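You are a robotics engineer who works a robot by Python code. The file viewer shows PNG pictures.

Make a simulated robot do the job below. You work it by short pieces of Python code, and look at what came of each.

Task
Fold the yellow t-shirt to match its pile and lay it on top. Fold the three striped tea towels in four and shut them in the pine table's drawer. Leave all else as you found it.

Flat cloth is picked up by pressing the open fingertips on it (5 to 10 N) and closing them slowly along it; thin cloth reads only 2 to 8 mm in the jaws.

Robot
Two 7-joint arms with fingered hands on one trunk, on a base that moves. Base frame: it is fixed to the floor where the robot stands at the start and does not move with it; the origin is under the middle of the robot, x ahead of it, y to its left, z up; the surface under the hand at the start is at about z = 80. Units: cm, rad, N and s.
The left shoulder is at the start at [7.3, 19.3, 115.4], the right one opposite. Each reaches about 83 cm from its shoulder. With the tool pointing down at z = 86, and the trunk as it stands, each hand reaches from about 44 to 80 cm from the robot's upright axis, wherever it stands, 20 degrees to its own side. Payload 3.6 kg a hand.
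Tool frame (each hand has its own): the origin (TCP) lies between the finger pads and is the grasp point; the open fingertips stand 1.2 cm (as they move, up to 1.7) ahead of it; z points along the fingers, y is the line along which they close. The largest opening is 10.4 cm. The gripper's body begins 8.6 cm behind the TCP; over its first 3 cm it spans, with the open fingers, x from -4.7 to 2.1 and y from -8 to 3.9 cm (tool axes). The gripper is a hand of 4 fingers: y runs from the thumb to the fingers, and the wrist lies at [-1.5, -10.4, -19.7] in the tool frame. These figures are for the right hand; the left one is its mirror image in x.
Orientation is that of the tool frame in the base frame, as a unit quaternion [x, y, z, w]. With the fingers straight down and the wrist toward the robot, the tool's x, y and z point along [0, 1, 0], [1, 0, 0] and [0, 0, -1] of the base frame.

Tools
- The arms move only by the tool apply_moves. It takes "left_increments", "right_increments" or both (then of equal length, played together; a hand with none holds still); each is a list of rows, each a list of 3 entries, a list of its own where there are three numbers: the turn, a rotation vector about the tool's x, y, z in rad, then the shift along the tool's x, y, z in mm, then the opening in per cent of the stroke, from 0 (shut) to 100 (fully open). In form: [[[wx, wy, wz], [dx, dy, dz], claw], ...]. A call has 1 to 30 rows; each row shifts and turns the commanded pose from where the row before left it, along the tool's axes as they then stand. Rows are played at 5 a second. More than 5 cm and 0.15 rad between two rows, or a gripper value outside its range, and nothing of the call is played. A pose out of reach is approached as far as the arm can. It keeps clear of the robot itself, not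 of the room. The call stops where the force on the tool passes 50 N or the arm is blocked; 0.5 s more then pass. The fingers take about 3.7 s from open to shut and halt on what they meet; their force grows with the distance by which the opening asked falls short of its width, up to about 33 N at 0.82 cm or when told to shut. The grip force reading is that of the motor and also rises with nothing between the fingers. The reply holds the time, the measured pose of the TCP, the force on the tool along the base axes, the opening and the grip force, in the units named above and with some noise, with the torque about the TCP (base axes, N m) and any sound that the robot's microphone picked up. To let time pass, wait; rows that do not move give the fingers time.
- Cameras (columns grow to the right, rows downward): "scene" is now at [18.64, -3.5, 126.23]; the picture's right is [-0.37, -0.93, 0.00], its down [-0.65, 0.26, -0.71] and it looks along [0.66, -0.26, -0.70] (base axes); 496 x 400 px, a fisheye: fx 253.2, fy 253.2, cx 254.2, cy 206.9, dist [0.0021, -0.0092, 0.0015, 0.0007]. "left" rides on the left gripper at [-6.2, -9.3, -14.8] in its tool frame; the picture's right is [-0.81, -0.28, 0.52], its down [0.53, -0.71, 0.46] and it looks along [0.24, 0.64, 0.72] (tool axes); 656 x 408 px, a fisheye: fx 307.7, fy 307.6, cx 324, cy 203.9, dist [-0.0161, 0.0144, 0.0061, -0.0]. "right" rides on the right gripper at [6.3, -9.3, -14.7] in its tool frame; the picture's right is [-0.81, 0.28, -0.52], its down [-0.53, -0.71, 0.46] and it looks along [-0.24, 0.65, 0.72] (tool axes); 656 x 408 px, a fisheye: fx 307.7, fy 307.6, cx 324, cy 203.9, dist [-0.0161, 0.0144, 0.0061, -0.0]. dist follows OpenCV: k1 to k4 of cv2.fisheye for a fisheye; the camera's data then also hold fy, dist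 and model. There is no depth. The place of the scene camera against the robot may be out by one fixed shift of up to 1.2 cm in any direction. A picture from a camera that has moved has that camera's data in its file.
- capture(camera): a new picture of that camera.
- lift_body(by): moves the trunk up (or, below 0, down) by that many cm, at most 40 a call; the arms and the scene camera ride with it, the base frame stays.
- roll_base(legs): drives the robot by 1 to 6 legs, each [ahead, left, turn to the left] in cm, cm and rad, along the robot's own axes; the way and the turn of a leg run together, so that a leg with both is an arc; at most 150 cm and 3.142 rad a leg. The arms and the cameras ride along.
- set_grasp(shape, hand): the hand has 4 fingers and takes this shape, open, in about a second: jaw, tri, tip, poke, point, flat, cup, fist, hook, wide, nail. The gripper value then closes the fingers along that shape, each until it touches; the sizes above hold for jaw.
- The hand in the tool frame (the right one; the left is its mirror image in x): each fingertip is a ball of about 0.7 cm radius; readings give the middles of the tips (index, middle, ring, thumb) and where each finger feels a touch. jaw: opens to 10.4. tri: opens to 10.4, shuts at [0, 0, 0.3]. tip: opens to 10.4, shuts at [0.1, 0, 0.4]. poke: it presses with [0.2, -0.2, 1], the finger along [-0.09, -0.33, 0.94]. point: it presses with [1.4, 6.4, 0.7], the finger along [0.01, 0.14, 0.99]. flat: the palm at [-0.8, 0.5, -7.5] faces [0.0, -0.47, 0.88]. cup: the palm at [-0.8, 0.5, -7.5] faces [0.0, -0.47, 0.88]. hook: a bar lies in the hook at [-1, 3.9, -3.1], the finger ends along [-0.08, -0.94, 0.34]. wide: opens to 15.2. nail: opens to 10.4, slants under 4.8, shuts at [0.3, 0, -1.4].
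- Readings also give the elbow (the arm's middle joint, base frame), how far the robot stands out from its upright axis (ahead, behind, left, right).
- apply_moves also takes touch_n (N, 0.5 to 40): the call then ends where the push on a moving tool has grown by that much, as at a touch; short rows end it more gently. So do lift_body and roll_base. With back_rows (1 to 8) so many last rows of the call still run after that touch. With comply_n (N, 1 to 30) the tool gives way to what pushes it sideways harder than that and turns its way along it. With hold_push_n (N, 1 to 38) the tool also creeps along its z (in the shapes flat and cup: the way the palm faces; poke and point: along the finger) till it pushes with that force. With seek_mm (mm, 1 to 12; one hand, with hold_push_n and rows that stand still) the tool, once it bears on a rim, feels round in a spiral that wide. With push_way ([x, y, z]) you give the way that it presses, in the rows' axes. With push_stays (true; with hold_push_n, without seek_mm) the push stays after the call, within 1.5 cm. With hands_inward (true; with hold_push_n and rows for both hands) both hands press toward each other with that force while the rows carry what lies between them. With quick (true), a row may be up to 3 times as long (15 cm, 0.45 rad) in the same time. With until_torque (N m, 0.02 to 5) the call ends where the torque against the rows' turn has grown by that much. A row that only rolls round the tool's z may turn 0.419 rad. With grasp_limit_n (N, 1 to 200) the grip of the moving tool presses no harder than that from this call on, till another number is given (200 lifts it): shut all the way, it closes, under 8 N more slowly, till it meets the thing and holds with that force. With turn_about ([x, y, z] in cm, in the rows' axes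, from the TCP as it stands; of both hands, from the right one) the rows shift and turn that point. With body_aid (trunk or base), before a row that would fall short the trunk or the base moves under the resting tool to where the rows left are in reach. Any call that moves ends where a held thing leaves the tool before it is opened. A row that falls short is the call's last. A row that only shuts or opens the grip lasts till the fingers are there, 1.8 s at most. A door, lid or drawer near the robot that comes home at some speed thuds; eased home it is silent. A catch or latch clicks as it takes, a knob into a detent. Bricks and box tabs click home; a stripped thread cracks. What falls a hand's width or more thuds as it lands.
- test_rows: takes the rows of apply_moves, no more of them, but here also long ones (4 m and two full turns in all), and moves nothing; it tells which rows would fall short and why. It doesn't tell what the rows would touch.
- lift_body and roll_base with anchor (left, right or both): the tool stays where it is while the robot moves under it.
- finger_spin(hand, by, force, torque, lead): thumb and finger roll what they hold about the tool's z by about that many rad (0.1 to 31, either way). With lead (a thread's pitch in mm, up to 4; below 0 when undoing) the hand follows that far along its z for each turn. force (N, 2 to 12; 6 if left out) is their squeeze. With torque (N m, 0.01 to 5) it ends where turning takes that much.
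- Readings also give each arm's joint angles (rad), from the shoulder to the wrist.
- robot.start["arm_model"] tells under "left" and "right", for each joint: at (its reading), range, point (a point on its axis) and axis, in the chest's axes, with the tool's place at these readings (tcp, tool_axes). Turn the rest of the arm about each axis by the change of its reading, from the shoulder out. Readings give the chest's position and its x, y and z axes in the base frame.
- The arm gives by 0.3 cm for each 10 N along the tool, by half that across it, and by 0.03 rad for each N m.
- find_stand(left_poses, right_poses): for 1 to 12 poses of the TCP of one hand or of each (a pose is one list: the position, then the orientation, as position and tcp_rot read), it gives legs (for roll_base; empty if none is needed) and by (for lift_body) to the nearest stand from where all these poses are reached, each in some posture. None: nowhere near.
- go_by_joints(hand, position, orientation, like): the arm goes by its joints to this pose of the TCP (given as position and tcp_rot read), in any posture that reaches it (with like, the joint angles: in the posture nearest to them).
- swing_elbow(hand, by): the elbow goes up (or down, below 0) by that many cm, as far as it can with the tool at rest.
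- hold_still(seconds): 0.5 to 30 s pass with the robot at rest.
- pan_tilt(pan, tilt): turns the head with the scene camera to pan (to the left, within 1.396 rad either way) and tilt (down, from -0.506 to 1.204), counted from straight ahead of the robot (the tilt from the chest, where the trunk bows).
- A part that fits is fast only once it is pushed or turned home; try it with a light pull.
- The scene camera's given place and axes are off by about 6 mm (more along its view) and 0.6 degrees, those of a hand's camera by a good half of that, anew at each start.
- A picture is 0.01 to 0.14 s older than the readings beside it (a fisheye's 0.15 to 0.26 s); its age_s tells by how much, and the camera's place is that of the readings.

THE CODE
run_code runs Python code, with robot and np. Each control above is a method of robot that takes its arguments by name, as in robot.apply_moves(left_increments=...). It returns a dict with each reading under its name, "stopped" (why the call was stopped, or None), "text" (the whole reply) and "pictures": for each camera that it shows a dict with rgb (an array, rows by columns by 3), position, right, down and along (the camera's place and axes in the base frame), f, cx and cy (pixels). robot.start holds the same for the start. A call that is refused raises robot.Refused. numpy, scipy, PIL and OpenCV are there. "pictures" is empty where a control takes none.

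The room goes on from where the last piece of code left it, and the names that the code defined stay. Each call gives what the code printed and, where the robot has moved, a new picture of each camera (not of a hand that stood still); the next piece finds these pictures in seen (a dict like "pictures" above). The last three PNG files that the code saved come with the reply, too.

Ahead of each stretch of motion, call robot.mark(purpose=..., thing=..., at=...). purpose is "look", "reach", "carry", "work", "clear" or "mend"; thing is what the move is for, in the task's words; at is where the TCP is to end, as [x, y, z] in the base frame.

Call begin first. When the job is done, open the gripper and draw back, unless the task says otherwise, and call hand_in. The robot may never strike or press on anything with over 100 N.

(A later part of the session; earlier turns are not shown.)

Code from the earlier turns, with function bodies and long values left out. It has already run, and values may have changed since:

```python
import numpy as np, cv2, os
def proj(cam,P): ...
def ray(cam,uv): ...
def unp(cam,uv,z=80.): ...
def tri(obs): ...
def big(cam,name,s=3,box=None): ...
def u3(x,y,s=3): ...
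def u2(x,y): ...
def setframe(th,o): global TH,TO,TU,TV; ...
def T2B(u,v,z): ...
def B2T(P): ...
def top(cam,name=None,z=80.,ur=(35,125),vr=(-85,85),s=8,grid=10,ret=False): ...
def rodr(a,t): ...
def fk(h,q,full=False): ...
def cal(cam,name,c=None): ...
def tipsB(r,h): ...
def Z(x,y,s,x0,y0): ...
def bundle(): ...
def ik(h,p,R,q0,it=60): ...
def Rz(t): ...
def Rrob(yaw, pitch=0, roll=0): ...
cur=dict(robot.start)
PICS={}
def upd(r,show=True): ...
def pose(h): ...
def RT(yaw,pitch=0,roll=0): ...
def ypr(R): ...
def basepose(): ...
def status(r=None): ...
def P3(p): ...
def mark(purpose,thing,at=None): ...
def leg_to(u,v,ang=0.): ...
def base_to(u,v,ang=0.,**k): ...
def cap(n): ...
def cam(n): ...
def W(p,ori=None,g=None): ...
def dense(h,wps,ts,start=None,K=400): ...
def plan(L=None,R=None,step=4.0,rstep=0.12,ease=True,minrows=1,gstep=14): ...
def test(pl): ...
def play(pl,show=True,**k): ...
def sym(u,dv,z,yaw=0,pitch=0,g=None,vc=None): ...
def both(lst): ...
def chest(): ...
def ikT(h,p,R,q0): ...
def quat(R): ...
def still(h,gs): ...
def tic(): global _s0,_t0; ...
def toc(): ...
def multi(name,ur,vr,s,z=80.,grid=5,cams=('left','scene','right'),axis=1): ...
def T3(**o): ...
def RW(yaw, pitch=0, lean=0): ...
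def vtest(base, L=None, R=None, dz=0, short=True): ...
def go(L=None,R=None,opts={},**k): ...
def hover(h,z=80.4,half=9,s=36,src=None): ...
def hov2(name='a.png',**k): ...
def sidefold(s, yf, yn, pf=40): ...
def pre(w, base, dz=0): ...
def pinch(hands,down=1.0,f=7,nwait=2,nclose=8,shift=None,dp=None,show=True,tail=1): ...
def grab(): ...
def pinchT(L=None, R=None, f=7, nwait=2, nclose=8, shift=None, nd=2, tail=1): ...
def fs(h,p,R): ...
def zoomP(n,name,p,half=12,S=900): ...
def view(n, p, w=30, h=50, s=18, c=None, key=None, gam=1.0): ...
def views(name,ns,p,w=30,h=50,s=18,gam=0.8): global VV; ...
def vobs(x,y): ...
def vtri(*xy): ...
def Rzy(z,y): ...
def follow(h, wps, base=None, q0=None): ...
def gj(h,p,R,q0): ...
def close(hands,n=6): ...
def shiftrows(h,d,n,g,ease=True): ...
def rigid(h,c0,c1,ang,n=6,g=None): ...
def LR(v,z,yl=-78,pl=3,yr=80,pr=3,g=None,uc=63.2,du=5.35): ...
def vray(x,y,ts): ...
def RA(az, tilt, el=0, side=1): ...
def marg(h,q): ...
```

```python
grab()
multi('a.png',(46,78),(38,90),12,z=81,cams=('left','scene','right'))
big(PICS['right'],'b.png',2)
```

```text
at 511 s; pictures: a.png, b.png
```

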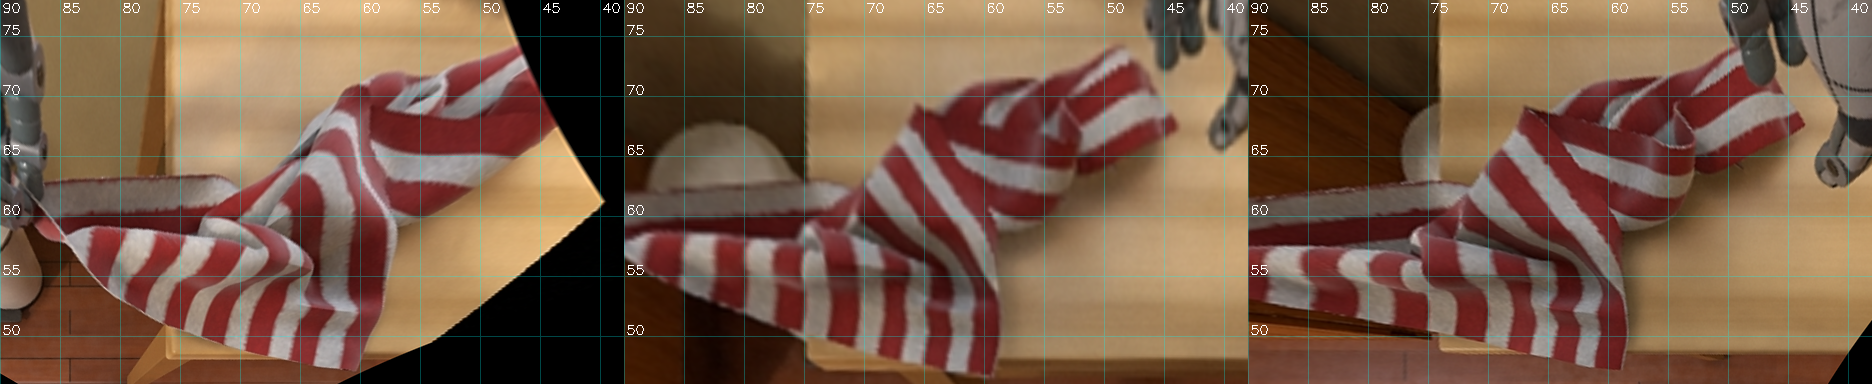

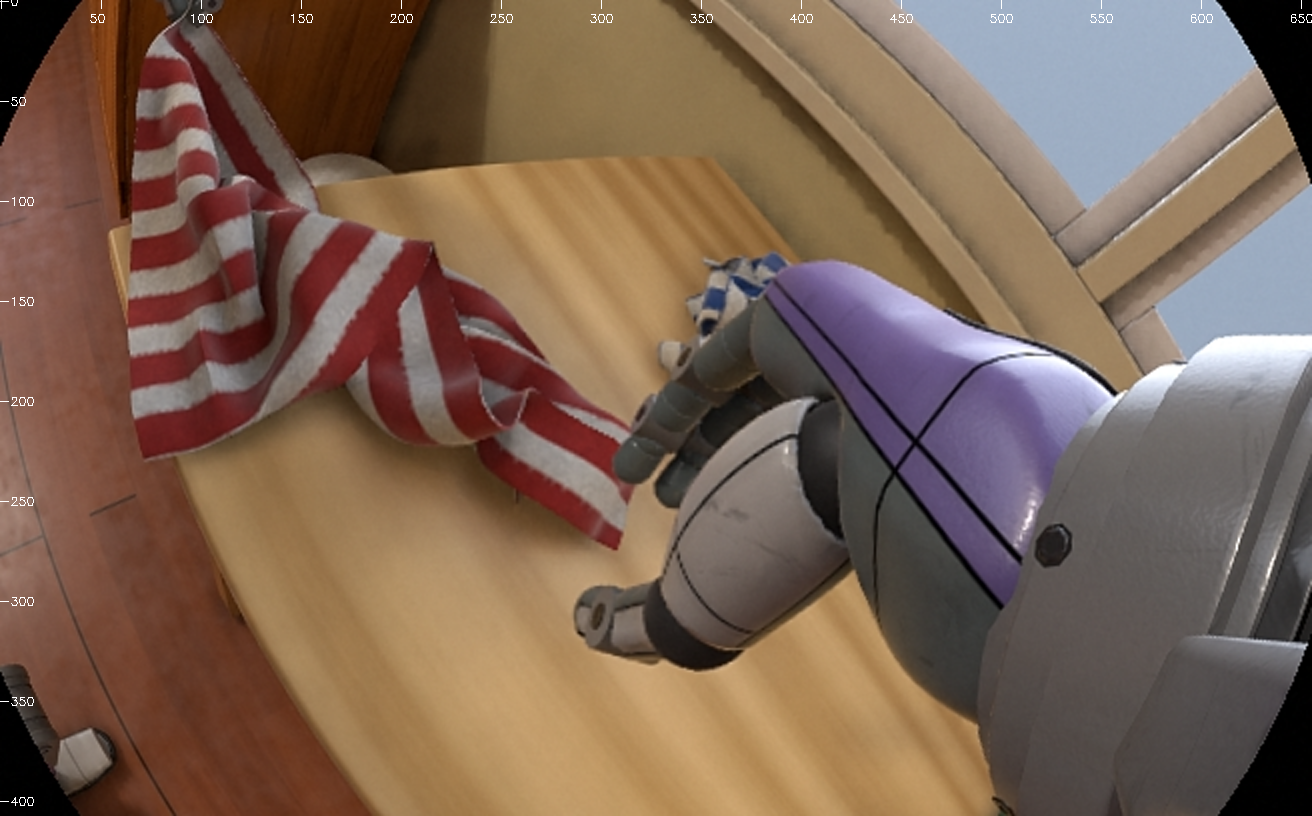

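```python
views('b.png',['left','scene','right'],(51,60,81),w=18,h=18,s=34)
views('c.png',['left','scene','right'],(62,58,83),w=30,h=30,s=21)
```

```text
at 511 s; pictures: b.png, c.png
```

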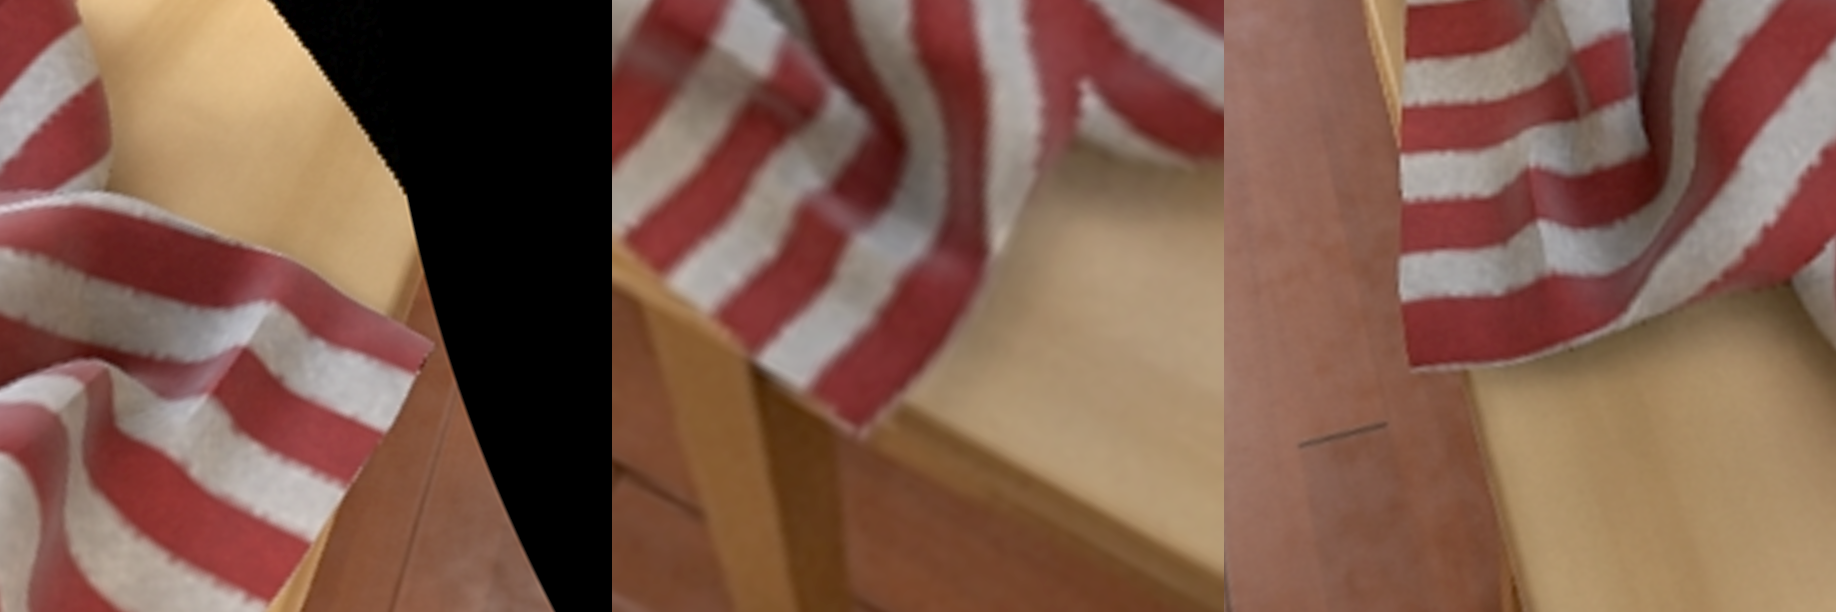

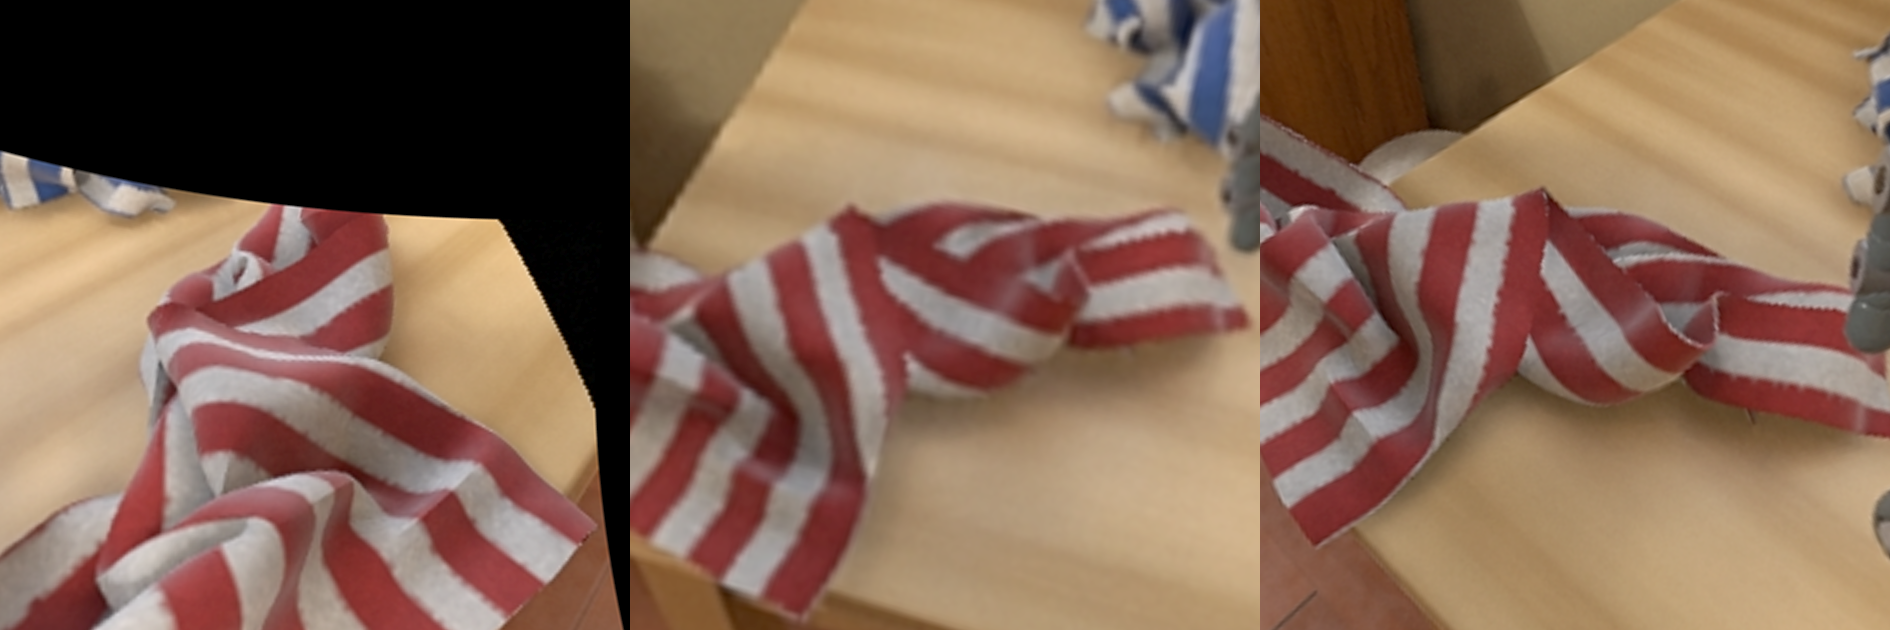

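```python
views('b.png',['left','scene','right'],(51,60,81),w=18,h=18,s=34)
vtri((433,345),(862,438),(1410,370))
vtri((420,372),(808,390),(1401,302))
vtri((385,432),(757,357),(1400,256))
vtri((262,303),(925,262),(1548,276))
views('c.png',['left','scene','right'],(62,58,83),w=30,h=30,s=21)
vtri((150,318),(852,206),(1543,189))
vtri((1247,325),(1890,437)) if 0 else None
big(PICS['left'],'a.png',5,(500,60,656,260))
```

```text
[47.1 59.4 79.9] [[0.6, 1.2], [0.3, -0.9], [-0.6, 0.1]]
[47.3 61.3 80.7] [[-0.7, 0.2], [0.4, -0.5], [-1.3, 0.1]]
[47.6 63.3 80.2] [[-0.0, 1.0], [0.6, -0.6], [-1.0, -0.4]]
[52.  60.6 81.4] [[1.4, -0.1], [-0.7, 0.9], [2.6, -0.5]]
[66.4 64.2 84.3] [[0.3, 0.4], [0.1, -0.4], [-0.3, 0.0]]
at 511 s; pictures: b.png, c.png, a.png
```

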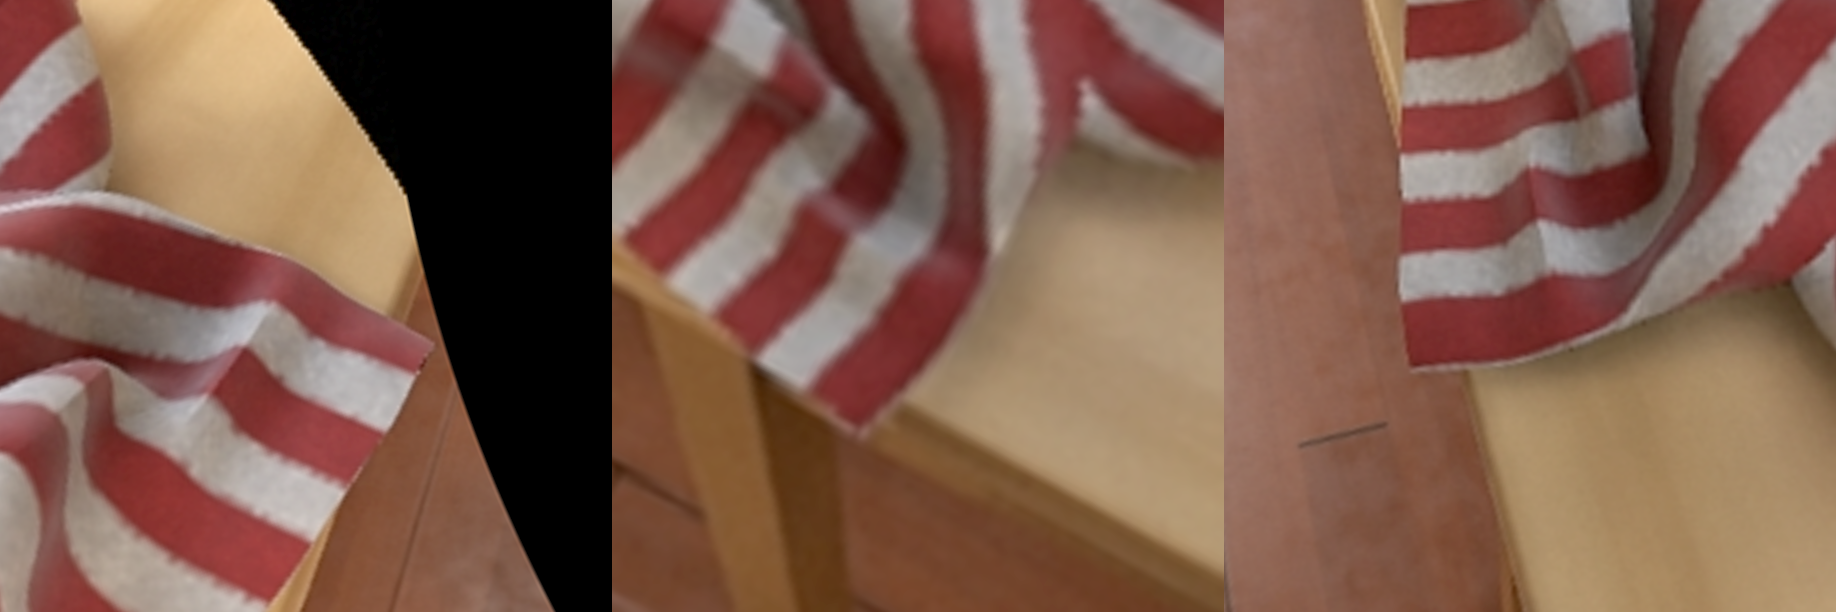

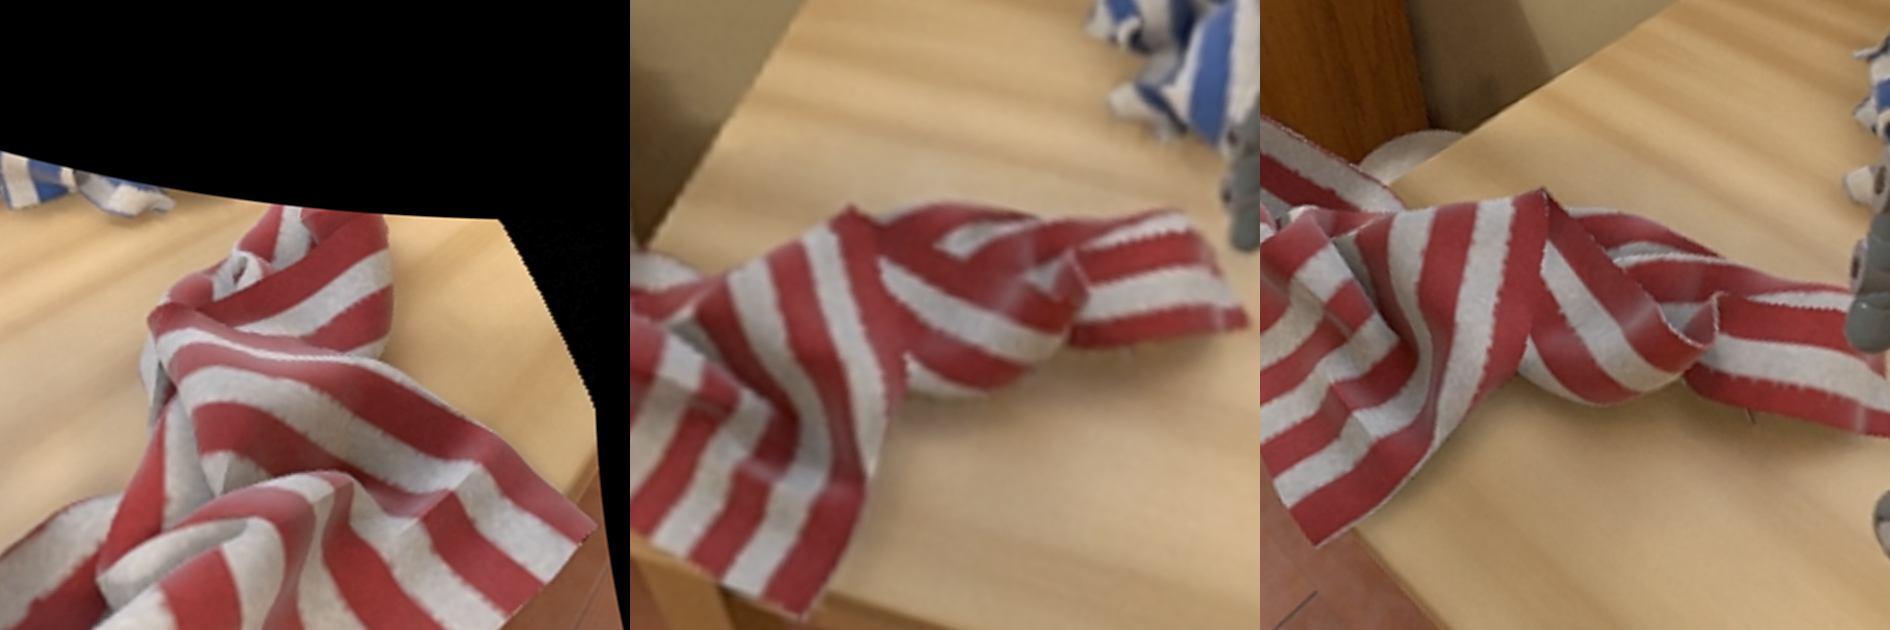

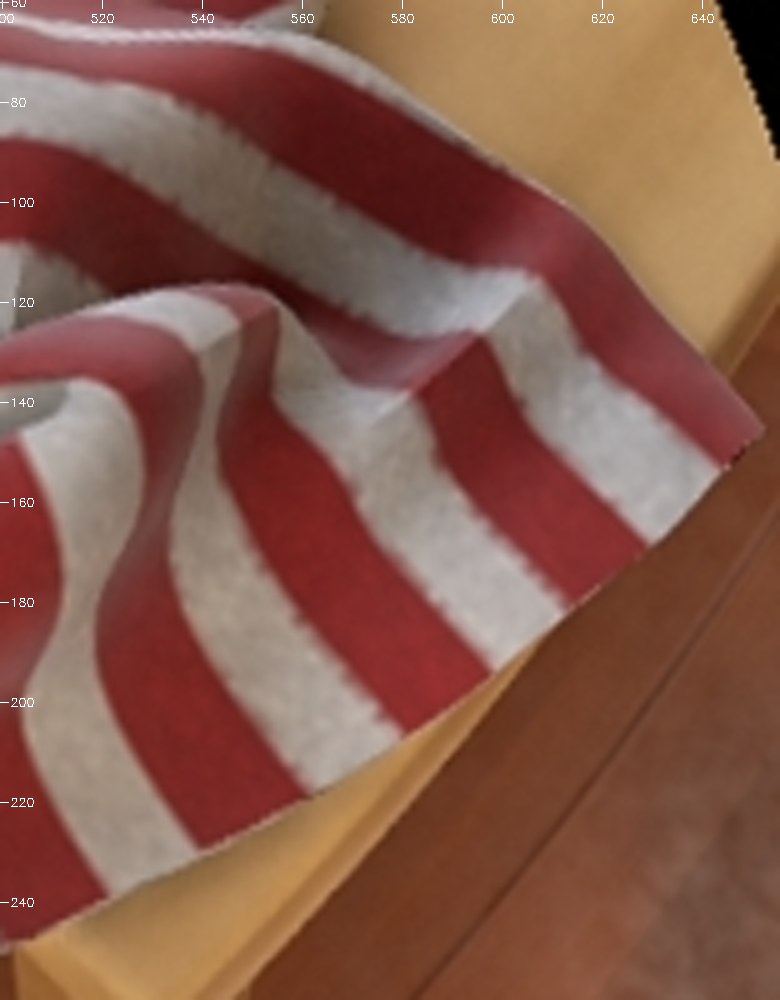

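```python
tic()
mark('work','red striped tea towel: lift the short edge so the tucked corner falls open',(57,63,120))
r=go(L=[W((55.5,82,101),RT(-10,6),0),W((56.5,73,113),RT(-10,12),0),W((57,63,120),RT(-10,15),0)],step=3.5)
toc()
```

```text
L [ 56.9  63.  120. ] ypr [-10.  15.   0.] w 0.83 gf 11.9 F [ 0.1  0.1 -0.2] q [2.65, 1.03, -1.33, 2.29, 1.46, -1.53, 1.13] elb [ 36.  93. 126.]
  R [58.  44.1 95. ] ypr [30.  4.  0.] w 3.47 gf 0.1 F [-0.4 -0.4  0.2] q [1.68, 0.78, -1.17, 2.33, 0.87, -1.4, 0.91] elb [ 43.   9. 107.]
  base [ 1.3052e+01  4.9258e+01 -8.0000e-03] t 514.1 chest [ 18.9  48.9 116.1]
wall 12 s for sim 3.2 s; now 11:16
at 514 s; pictures: scene, left
```

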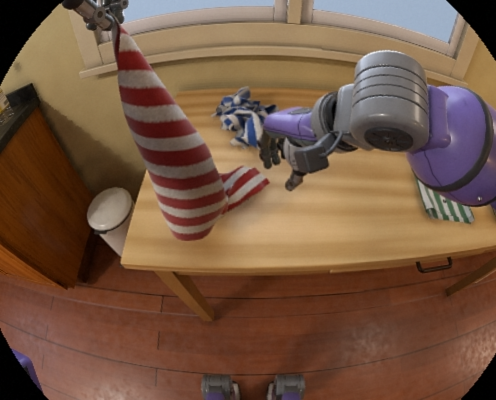

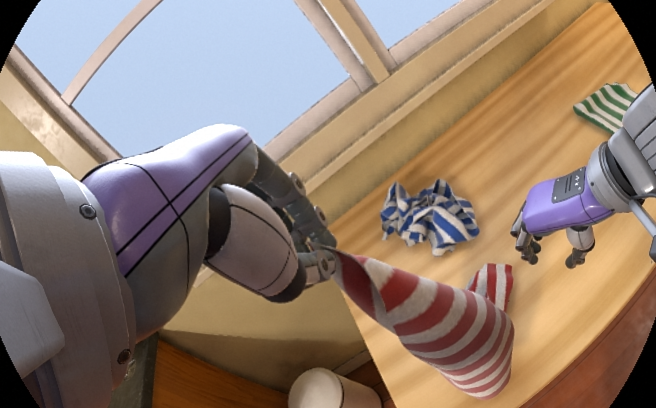

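```python
grab()
for n in ['scene','right']: PICS[n]=robot.capture(camera=n)['pictures'][n]
views('b.png',['left','scene','right'],(56,60,88),w=30,h=36,s=20)
big(PICS['scene'],'a.png',2.4)
```

```text
at 516 s; pictures: b.png, a.png
```

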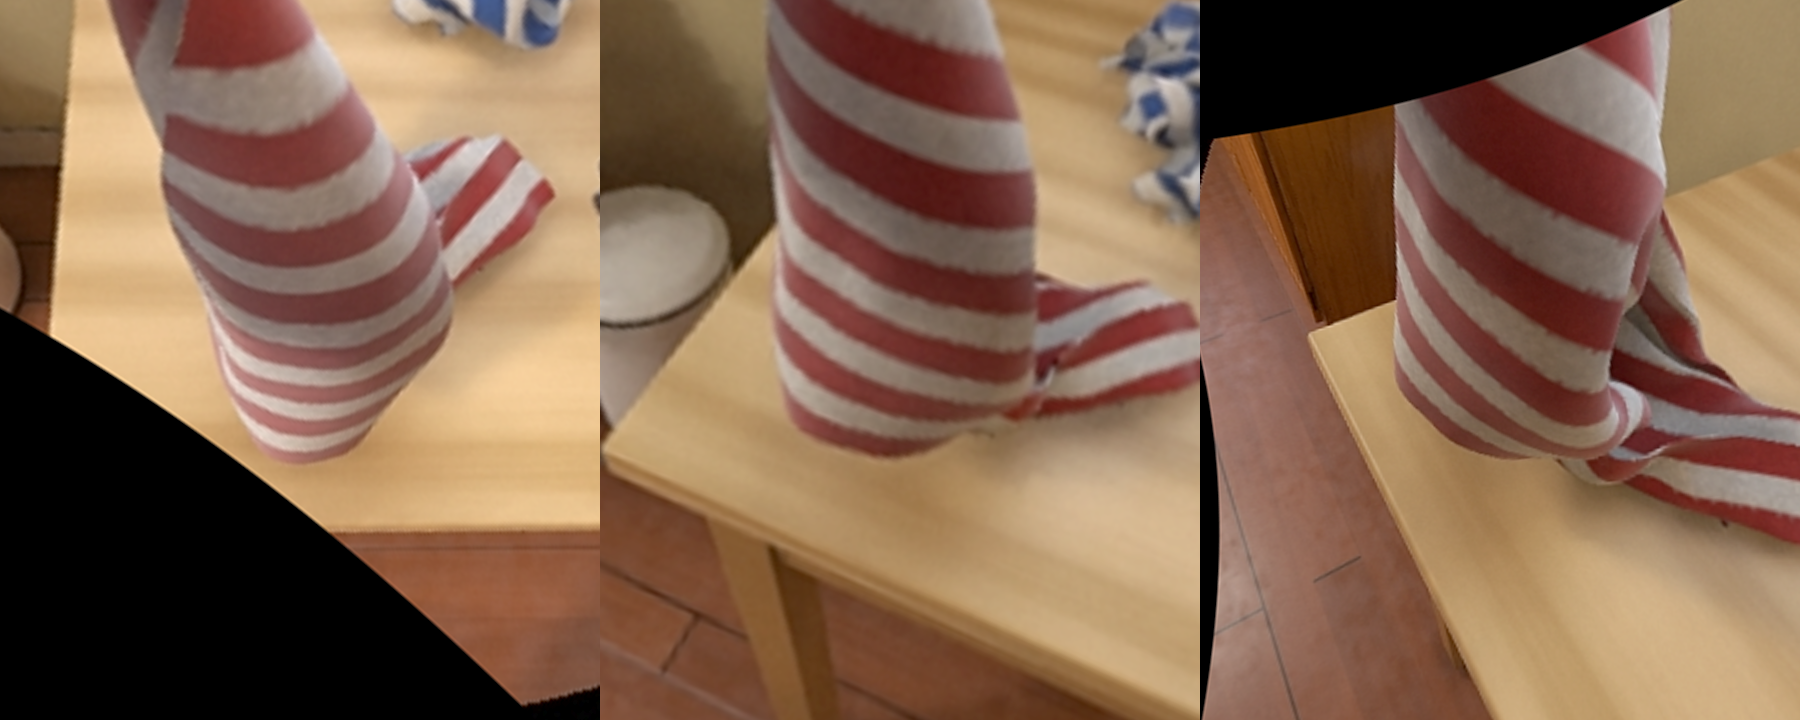

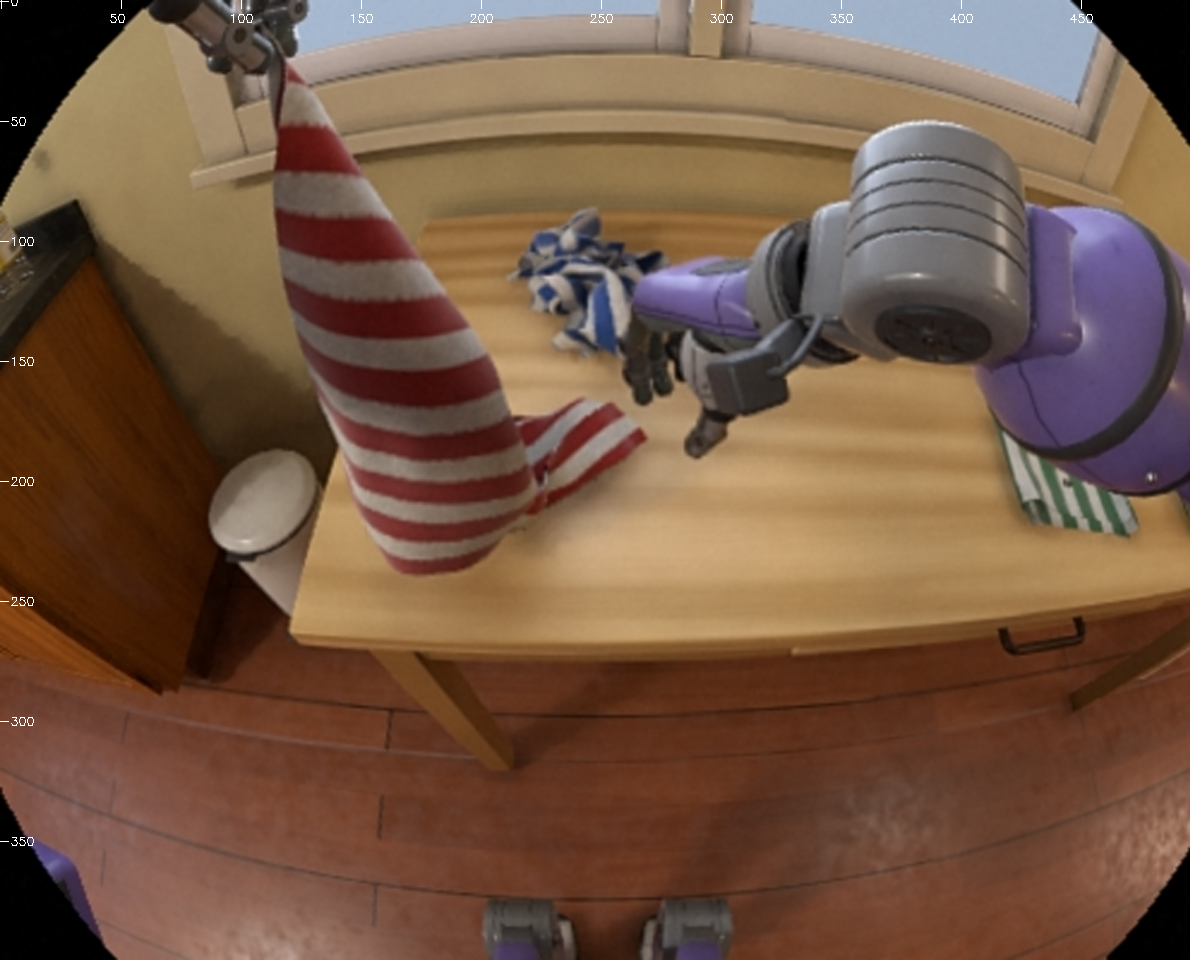

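```python
multi('a.png',(55,78),(38,62),24,z=80.5,cams=('left','scene','right'))
views('b.png',['left','scene','right'],(67,48,81),w=16,h=16,s=38)
```

```text
at 516 s; pictures: a.png, b.png
```

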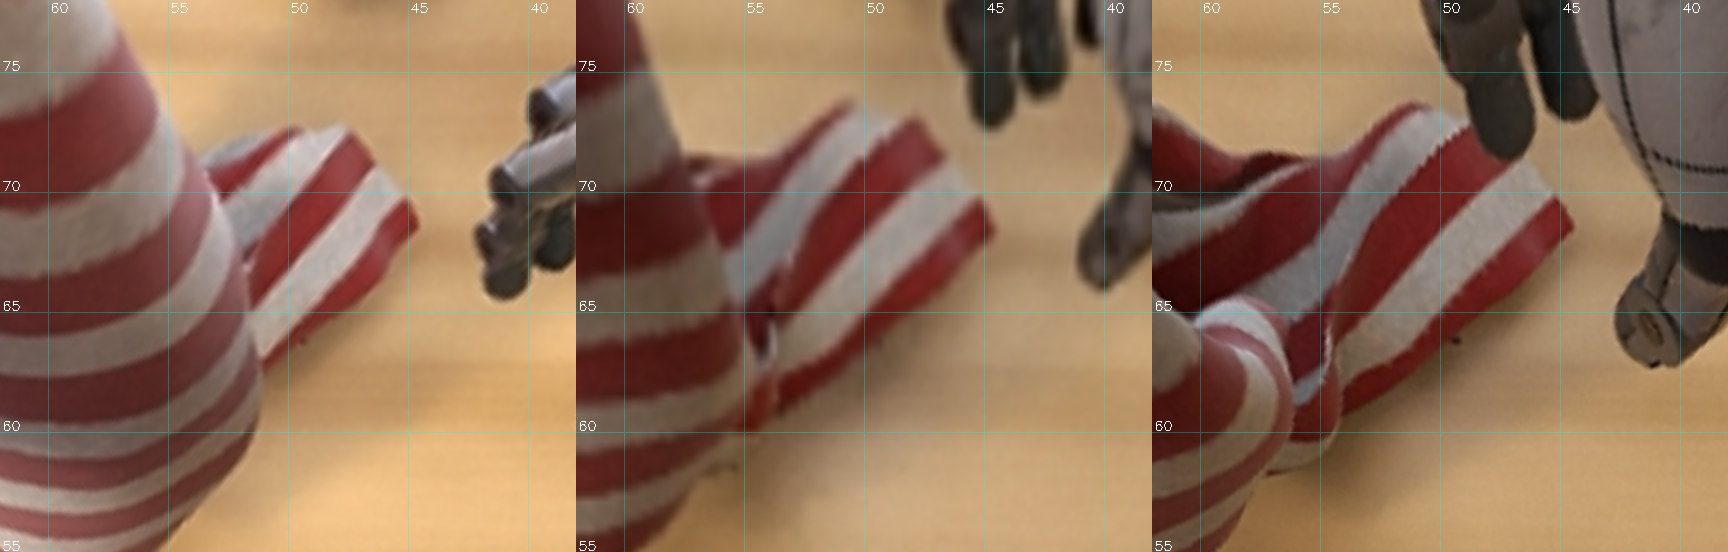

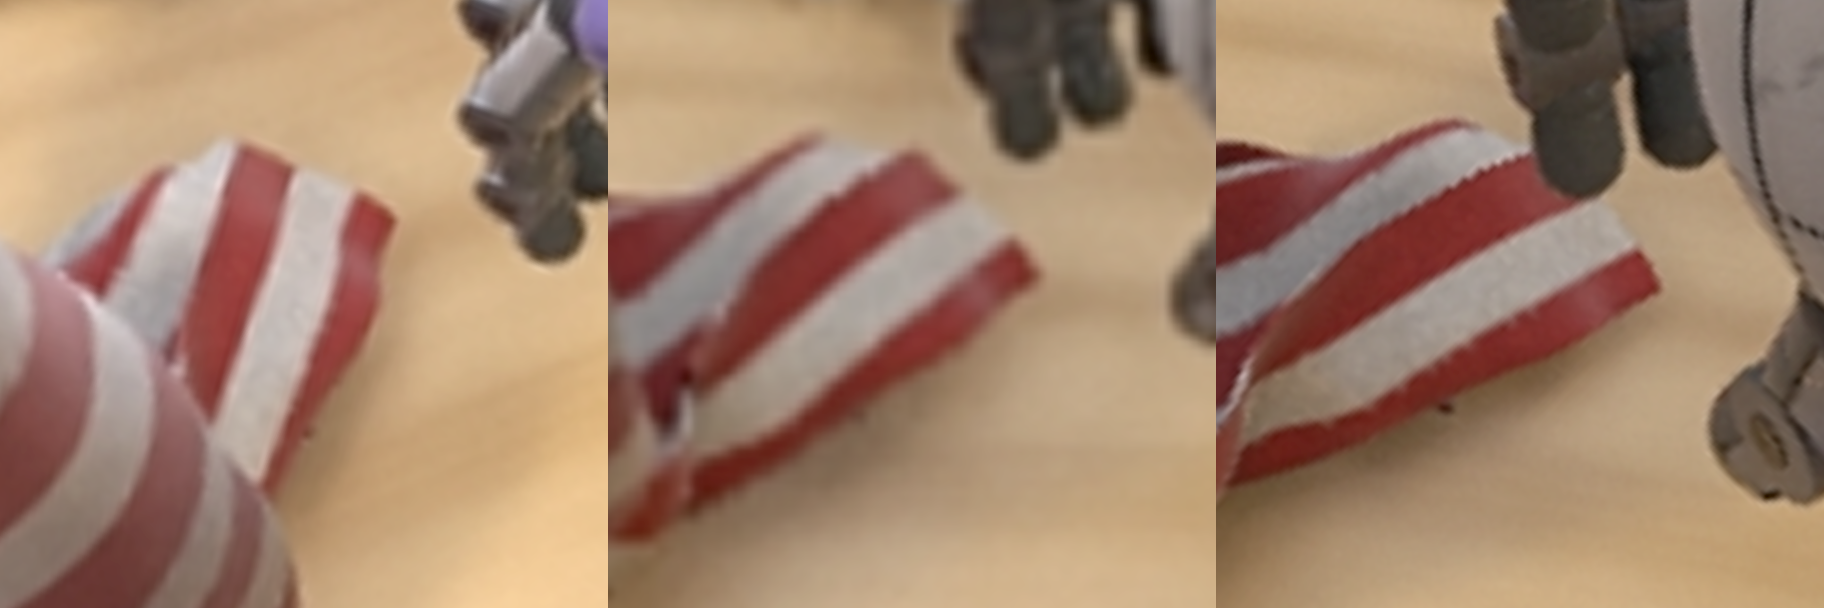

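```python
tic()
mark('reach','red striped tea towel, the opposite corner',(68.6,46,81.3))
r=go(R=[W((66,45,89),RT(65,4),38),W((68.6,45.9,83.2),RT(78,3),38)])
r=pinchT(R=((68.6,45.9,81.5),None),f=7,tail=2)
toc()
```

```text
L [ 56.9  63.  120. ] ypr [-10.  15.   0.] w 0.83 gf 11.8 F [ 0.4  0.3 -0.4] q [2.65, 1.03, -1.33, 2.29, 1.46, -1.52, 1.13] elb [ 36.  93. 126.]
  R [68.6 45.8 83.2] ypr [78.  3. -0.] w 3.79 gf 0.0 F [-0.4 -0.6  0.2] q [1.61, 0.55, -1.24, 1.43, 1.58, -1.0, -0.68] elb [ 46.  15. 103.]
  base [ 1.3043e+01  4.9255e+01 -8.0000e-03] t 517.9 chest [ 18.8  48.9 116.1]
STOPPED: stopped in row 10 (right hand): the held thing left the tool; the commanded pose is now the measured one
  L [ 56.9  63.  120. ] ypr [-10.  15.   0.] w 0.83 gf 12.2 F [ 0.2  0.2 -0.3] q [2.65, 1.03, -1.33, 2.29, 1.46, -1.52, 1.13] elb [ 36.  93. 126.]
  R [68.8 46.  81.3] ypr [78.  3. -0.] w 1.18 gf 12.1 F [-0.4 -0.9  2.7] q [1.57, 0.53, -1.23, 1.39, 1.57, -0.98, -0.72] elb [ 45.  16. 102.]
  base [ 1.3046e+01  4.9245e+01 -8.0000e-03] t 521.5 chest [ 18.8  48.9 116.1]
right_increments [[0.57, 1.08, 0.32], [-1.03, 1.24, 0.26], [-2.81, 1.14, -0.02], [0.12, -0.5, 0.1]]
wall 23 s for sim 7.4 s; now 11:19
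at 522 s; pictures: scene, right
```

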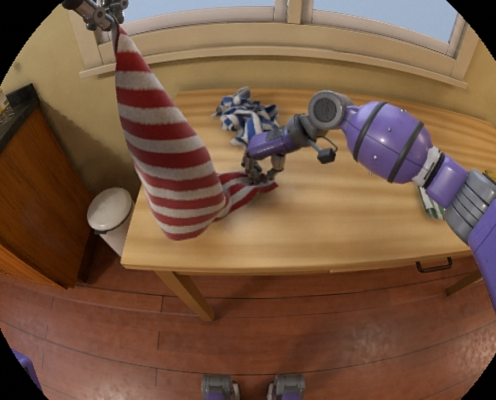

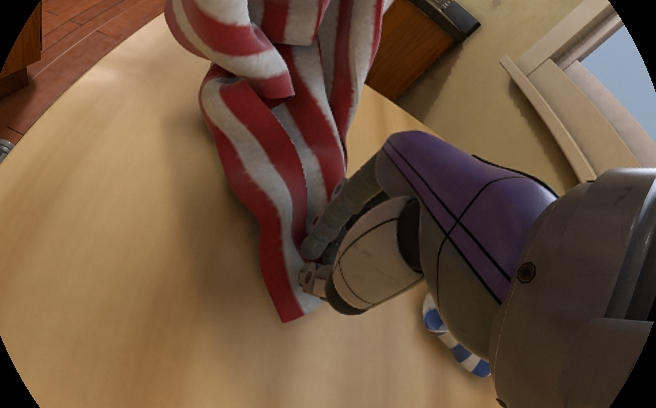

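```python
grab()
views('b.png',['scene','right'],(68.5,46,81),w=16,h=16,s=38)
b=(13,43,0)
print(vtest(b,L=[W((58,66,118),RT(-20,12),0),W((57,72,113),RT(-30,10),0),W((57,72,108),RT(-30,10),0),W((72,72,96),RT(-30,10),0)],
 R=[W((66,38,100),RT(70,6),0),W((57,14,113),RT(45,10),0),W((57,14,108),RT(45,10),0),W((74,16,83),RT(55,10),0)]))
```

```text
every row is in reach
at 522 s; pictures: scene, right, b.png
```

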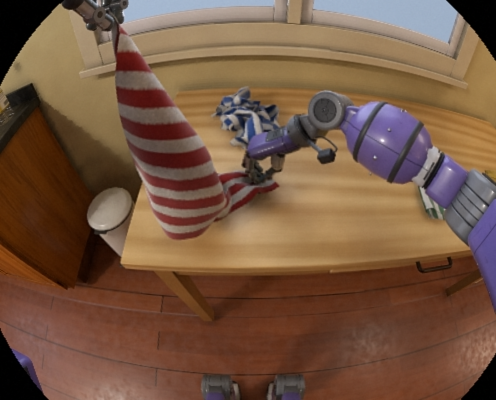

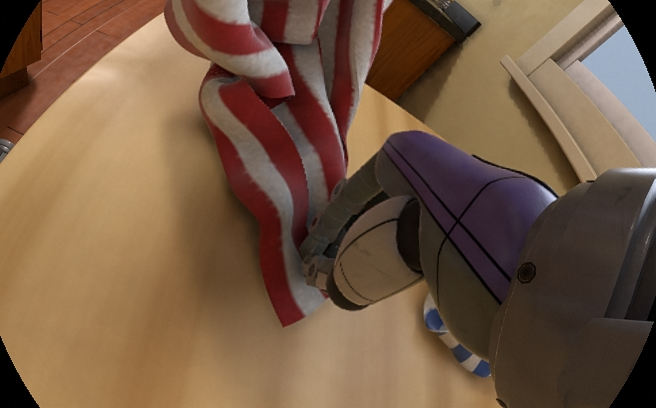

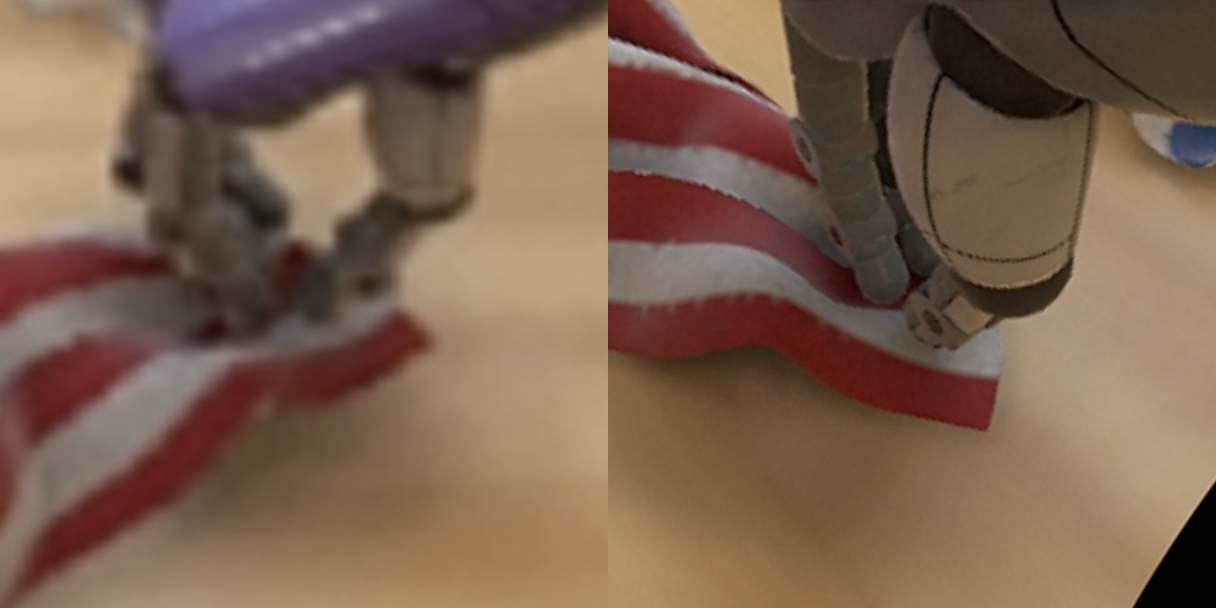

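```python
for n in ['scene','right','left']: PICS[n]=robot.capture(camera=n)['pictures'][n]
big(PICS['right'],'a.png',4,(140,0,440,220))
views('b.png',['left','scene','right'],(60,56,86),w=22,h=26,s=28)
print(B2T(np.array(cam('right')['position'])).round(1))
```

```text
[60.9 37.9 95.6]
at 522 s; pictures: a.png, b.png
```

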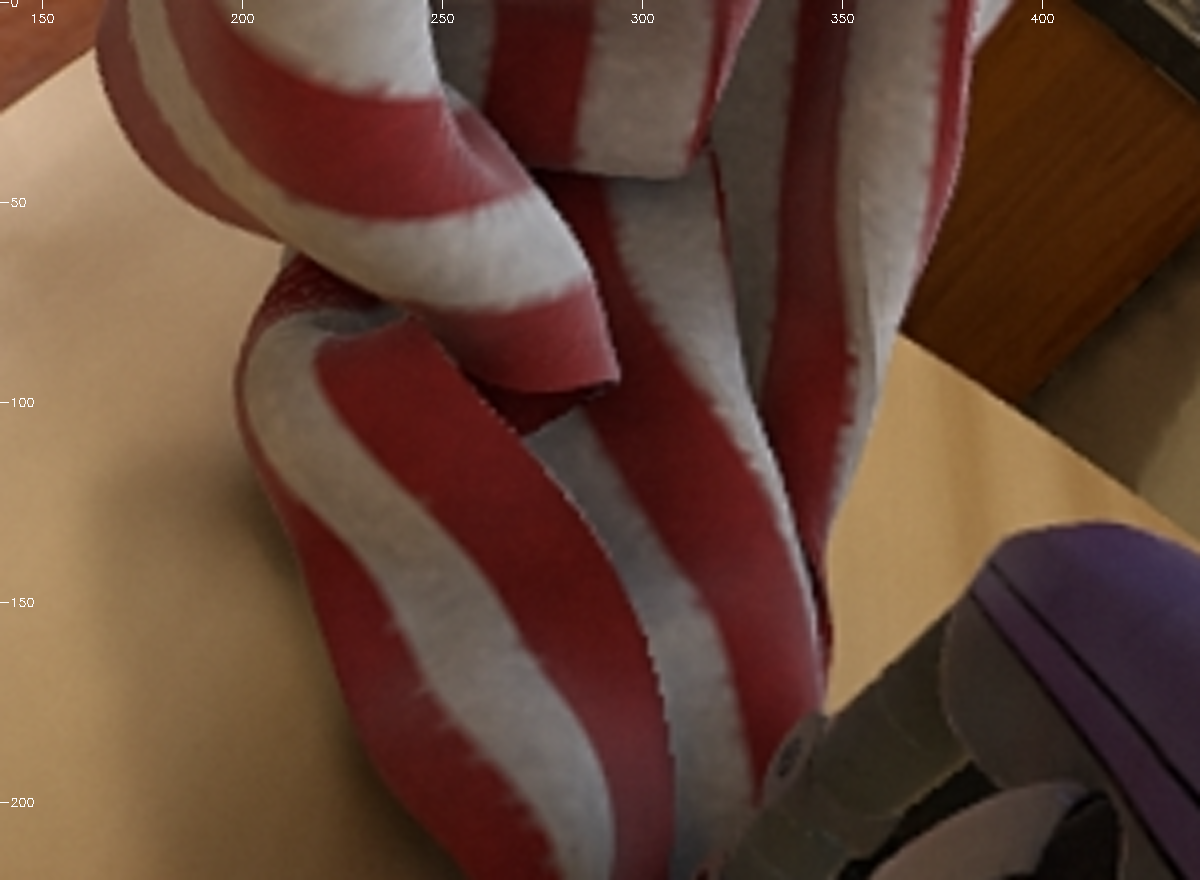

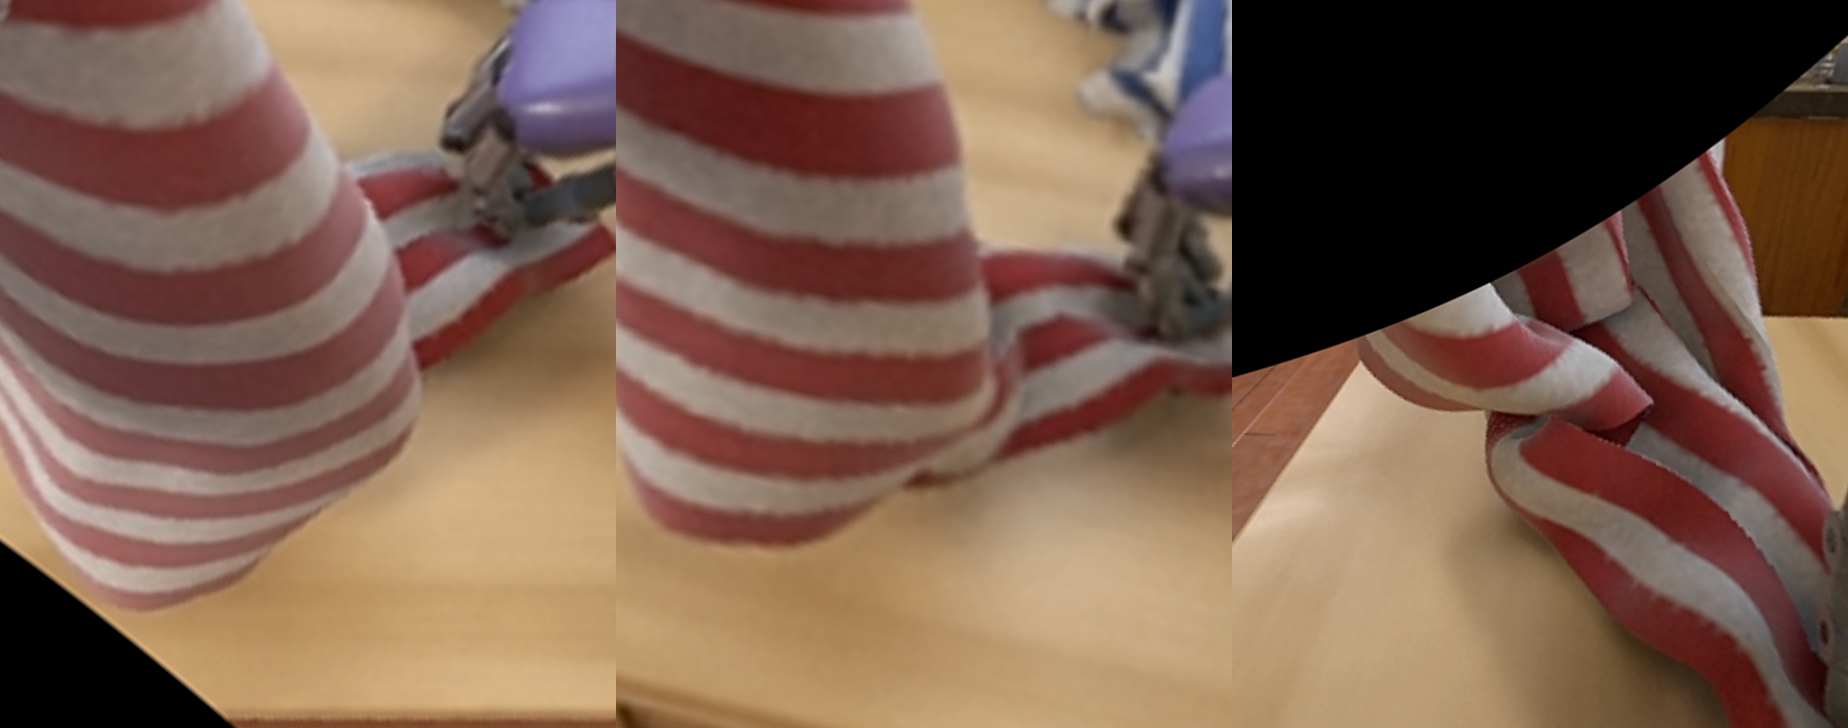

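```python
multi('a.png',(58,78),(36,58),28,z=80.5,cams=('left','scene','right'))
print(B2T(tipsB(cur,'right')).round(1), cur['right_opening'] if 'right_opening' in cur else [k for k in cur if k.startswith('right')])
status()
```

```text
[[68.4 47.2 81. ]
 [70.  47.  81.1]
 [71.8 46.5 81.4]
 [68.5 45.5 81.2]] ['right_position', 'right_tcp_rot', 'right_contact_force', 'right_ft_torque', 'right_gripper_width', 'right_finger_force', 'right_shape', 'right_fingertips', 'right_joint angles', 'right_elbow', "right joints allow a turn about the tool's z of", 'right_mean force', 'right_touch', 'right hand out of reach, approached as far as the arm can']
  L [ 56.9  63.  120. ] ypr [-10.  15.   0.] w 0.83 gf 12.2 F [ 0.2  0.2 -0.3] q [2.65, 1.03, -1.33, 2.29, 1.46, -1.52, 1.13] elb [ 36.  93. 126.]
  R [68.8 46.  81.3] ypr [78.  3. -0.] w 1.18 gf 12.1 F [-0.4 -0.9  2.7] q [1.57, 0.53, -1.23, 1.39, 1.57, -0.98, -0.72] elb [ 45.  16. 102.]
  base [ 1.3046e+01  4.9245e+01 -8.0000e-03] t 521.5 chest [ 18.8  48.9 116.1]
at 522 s; pictures: a.png
```

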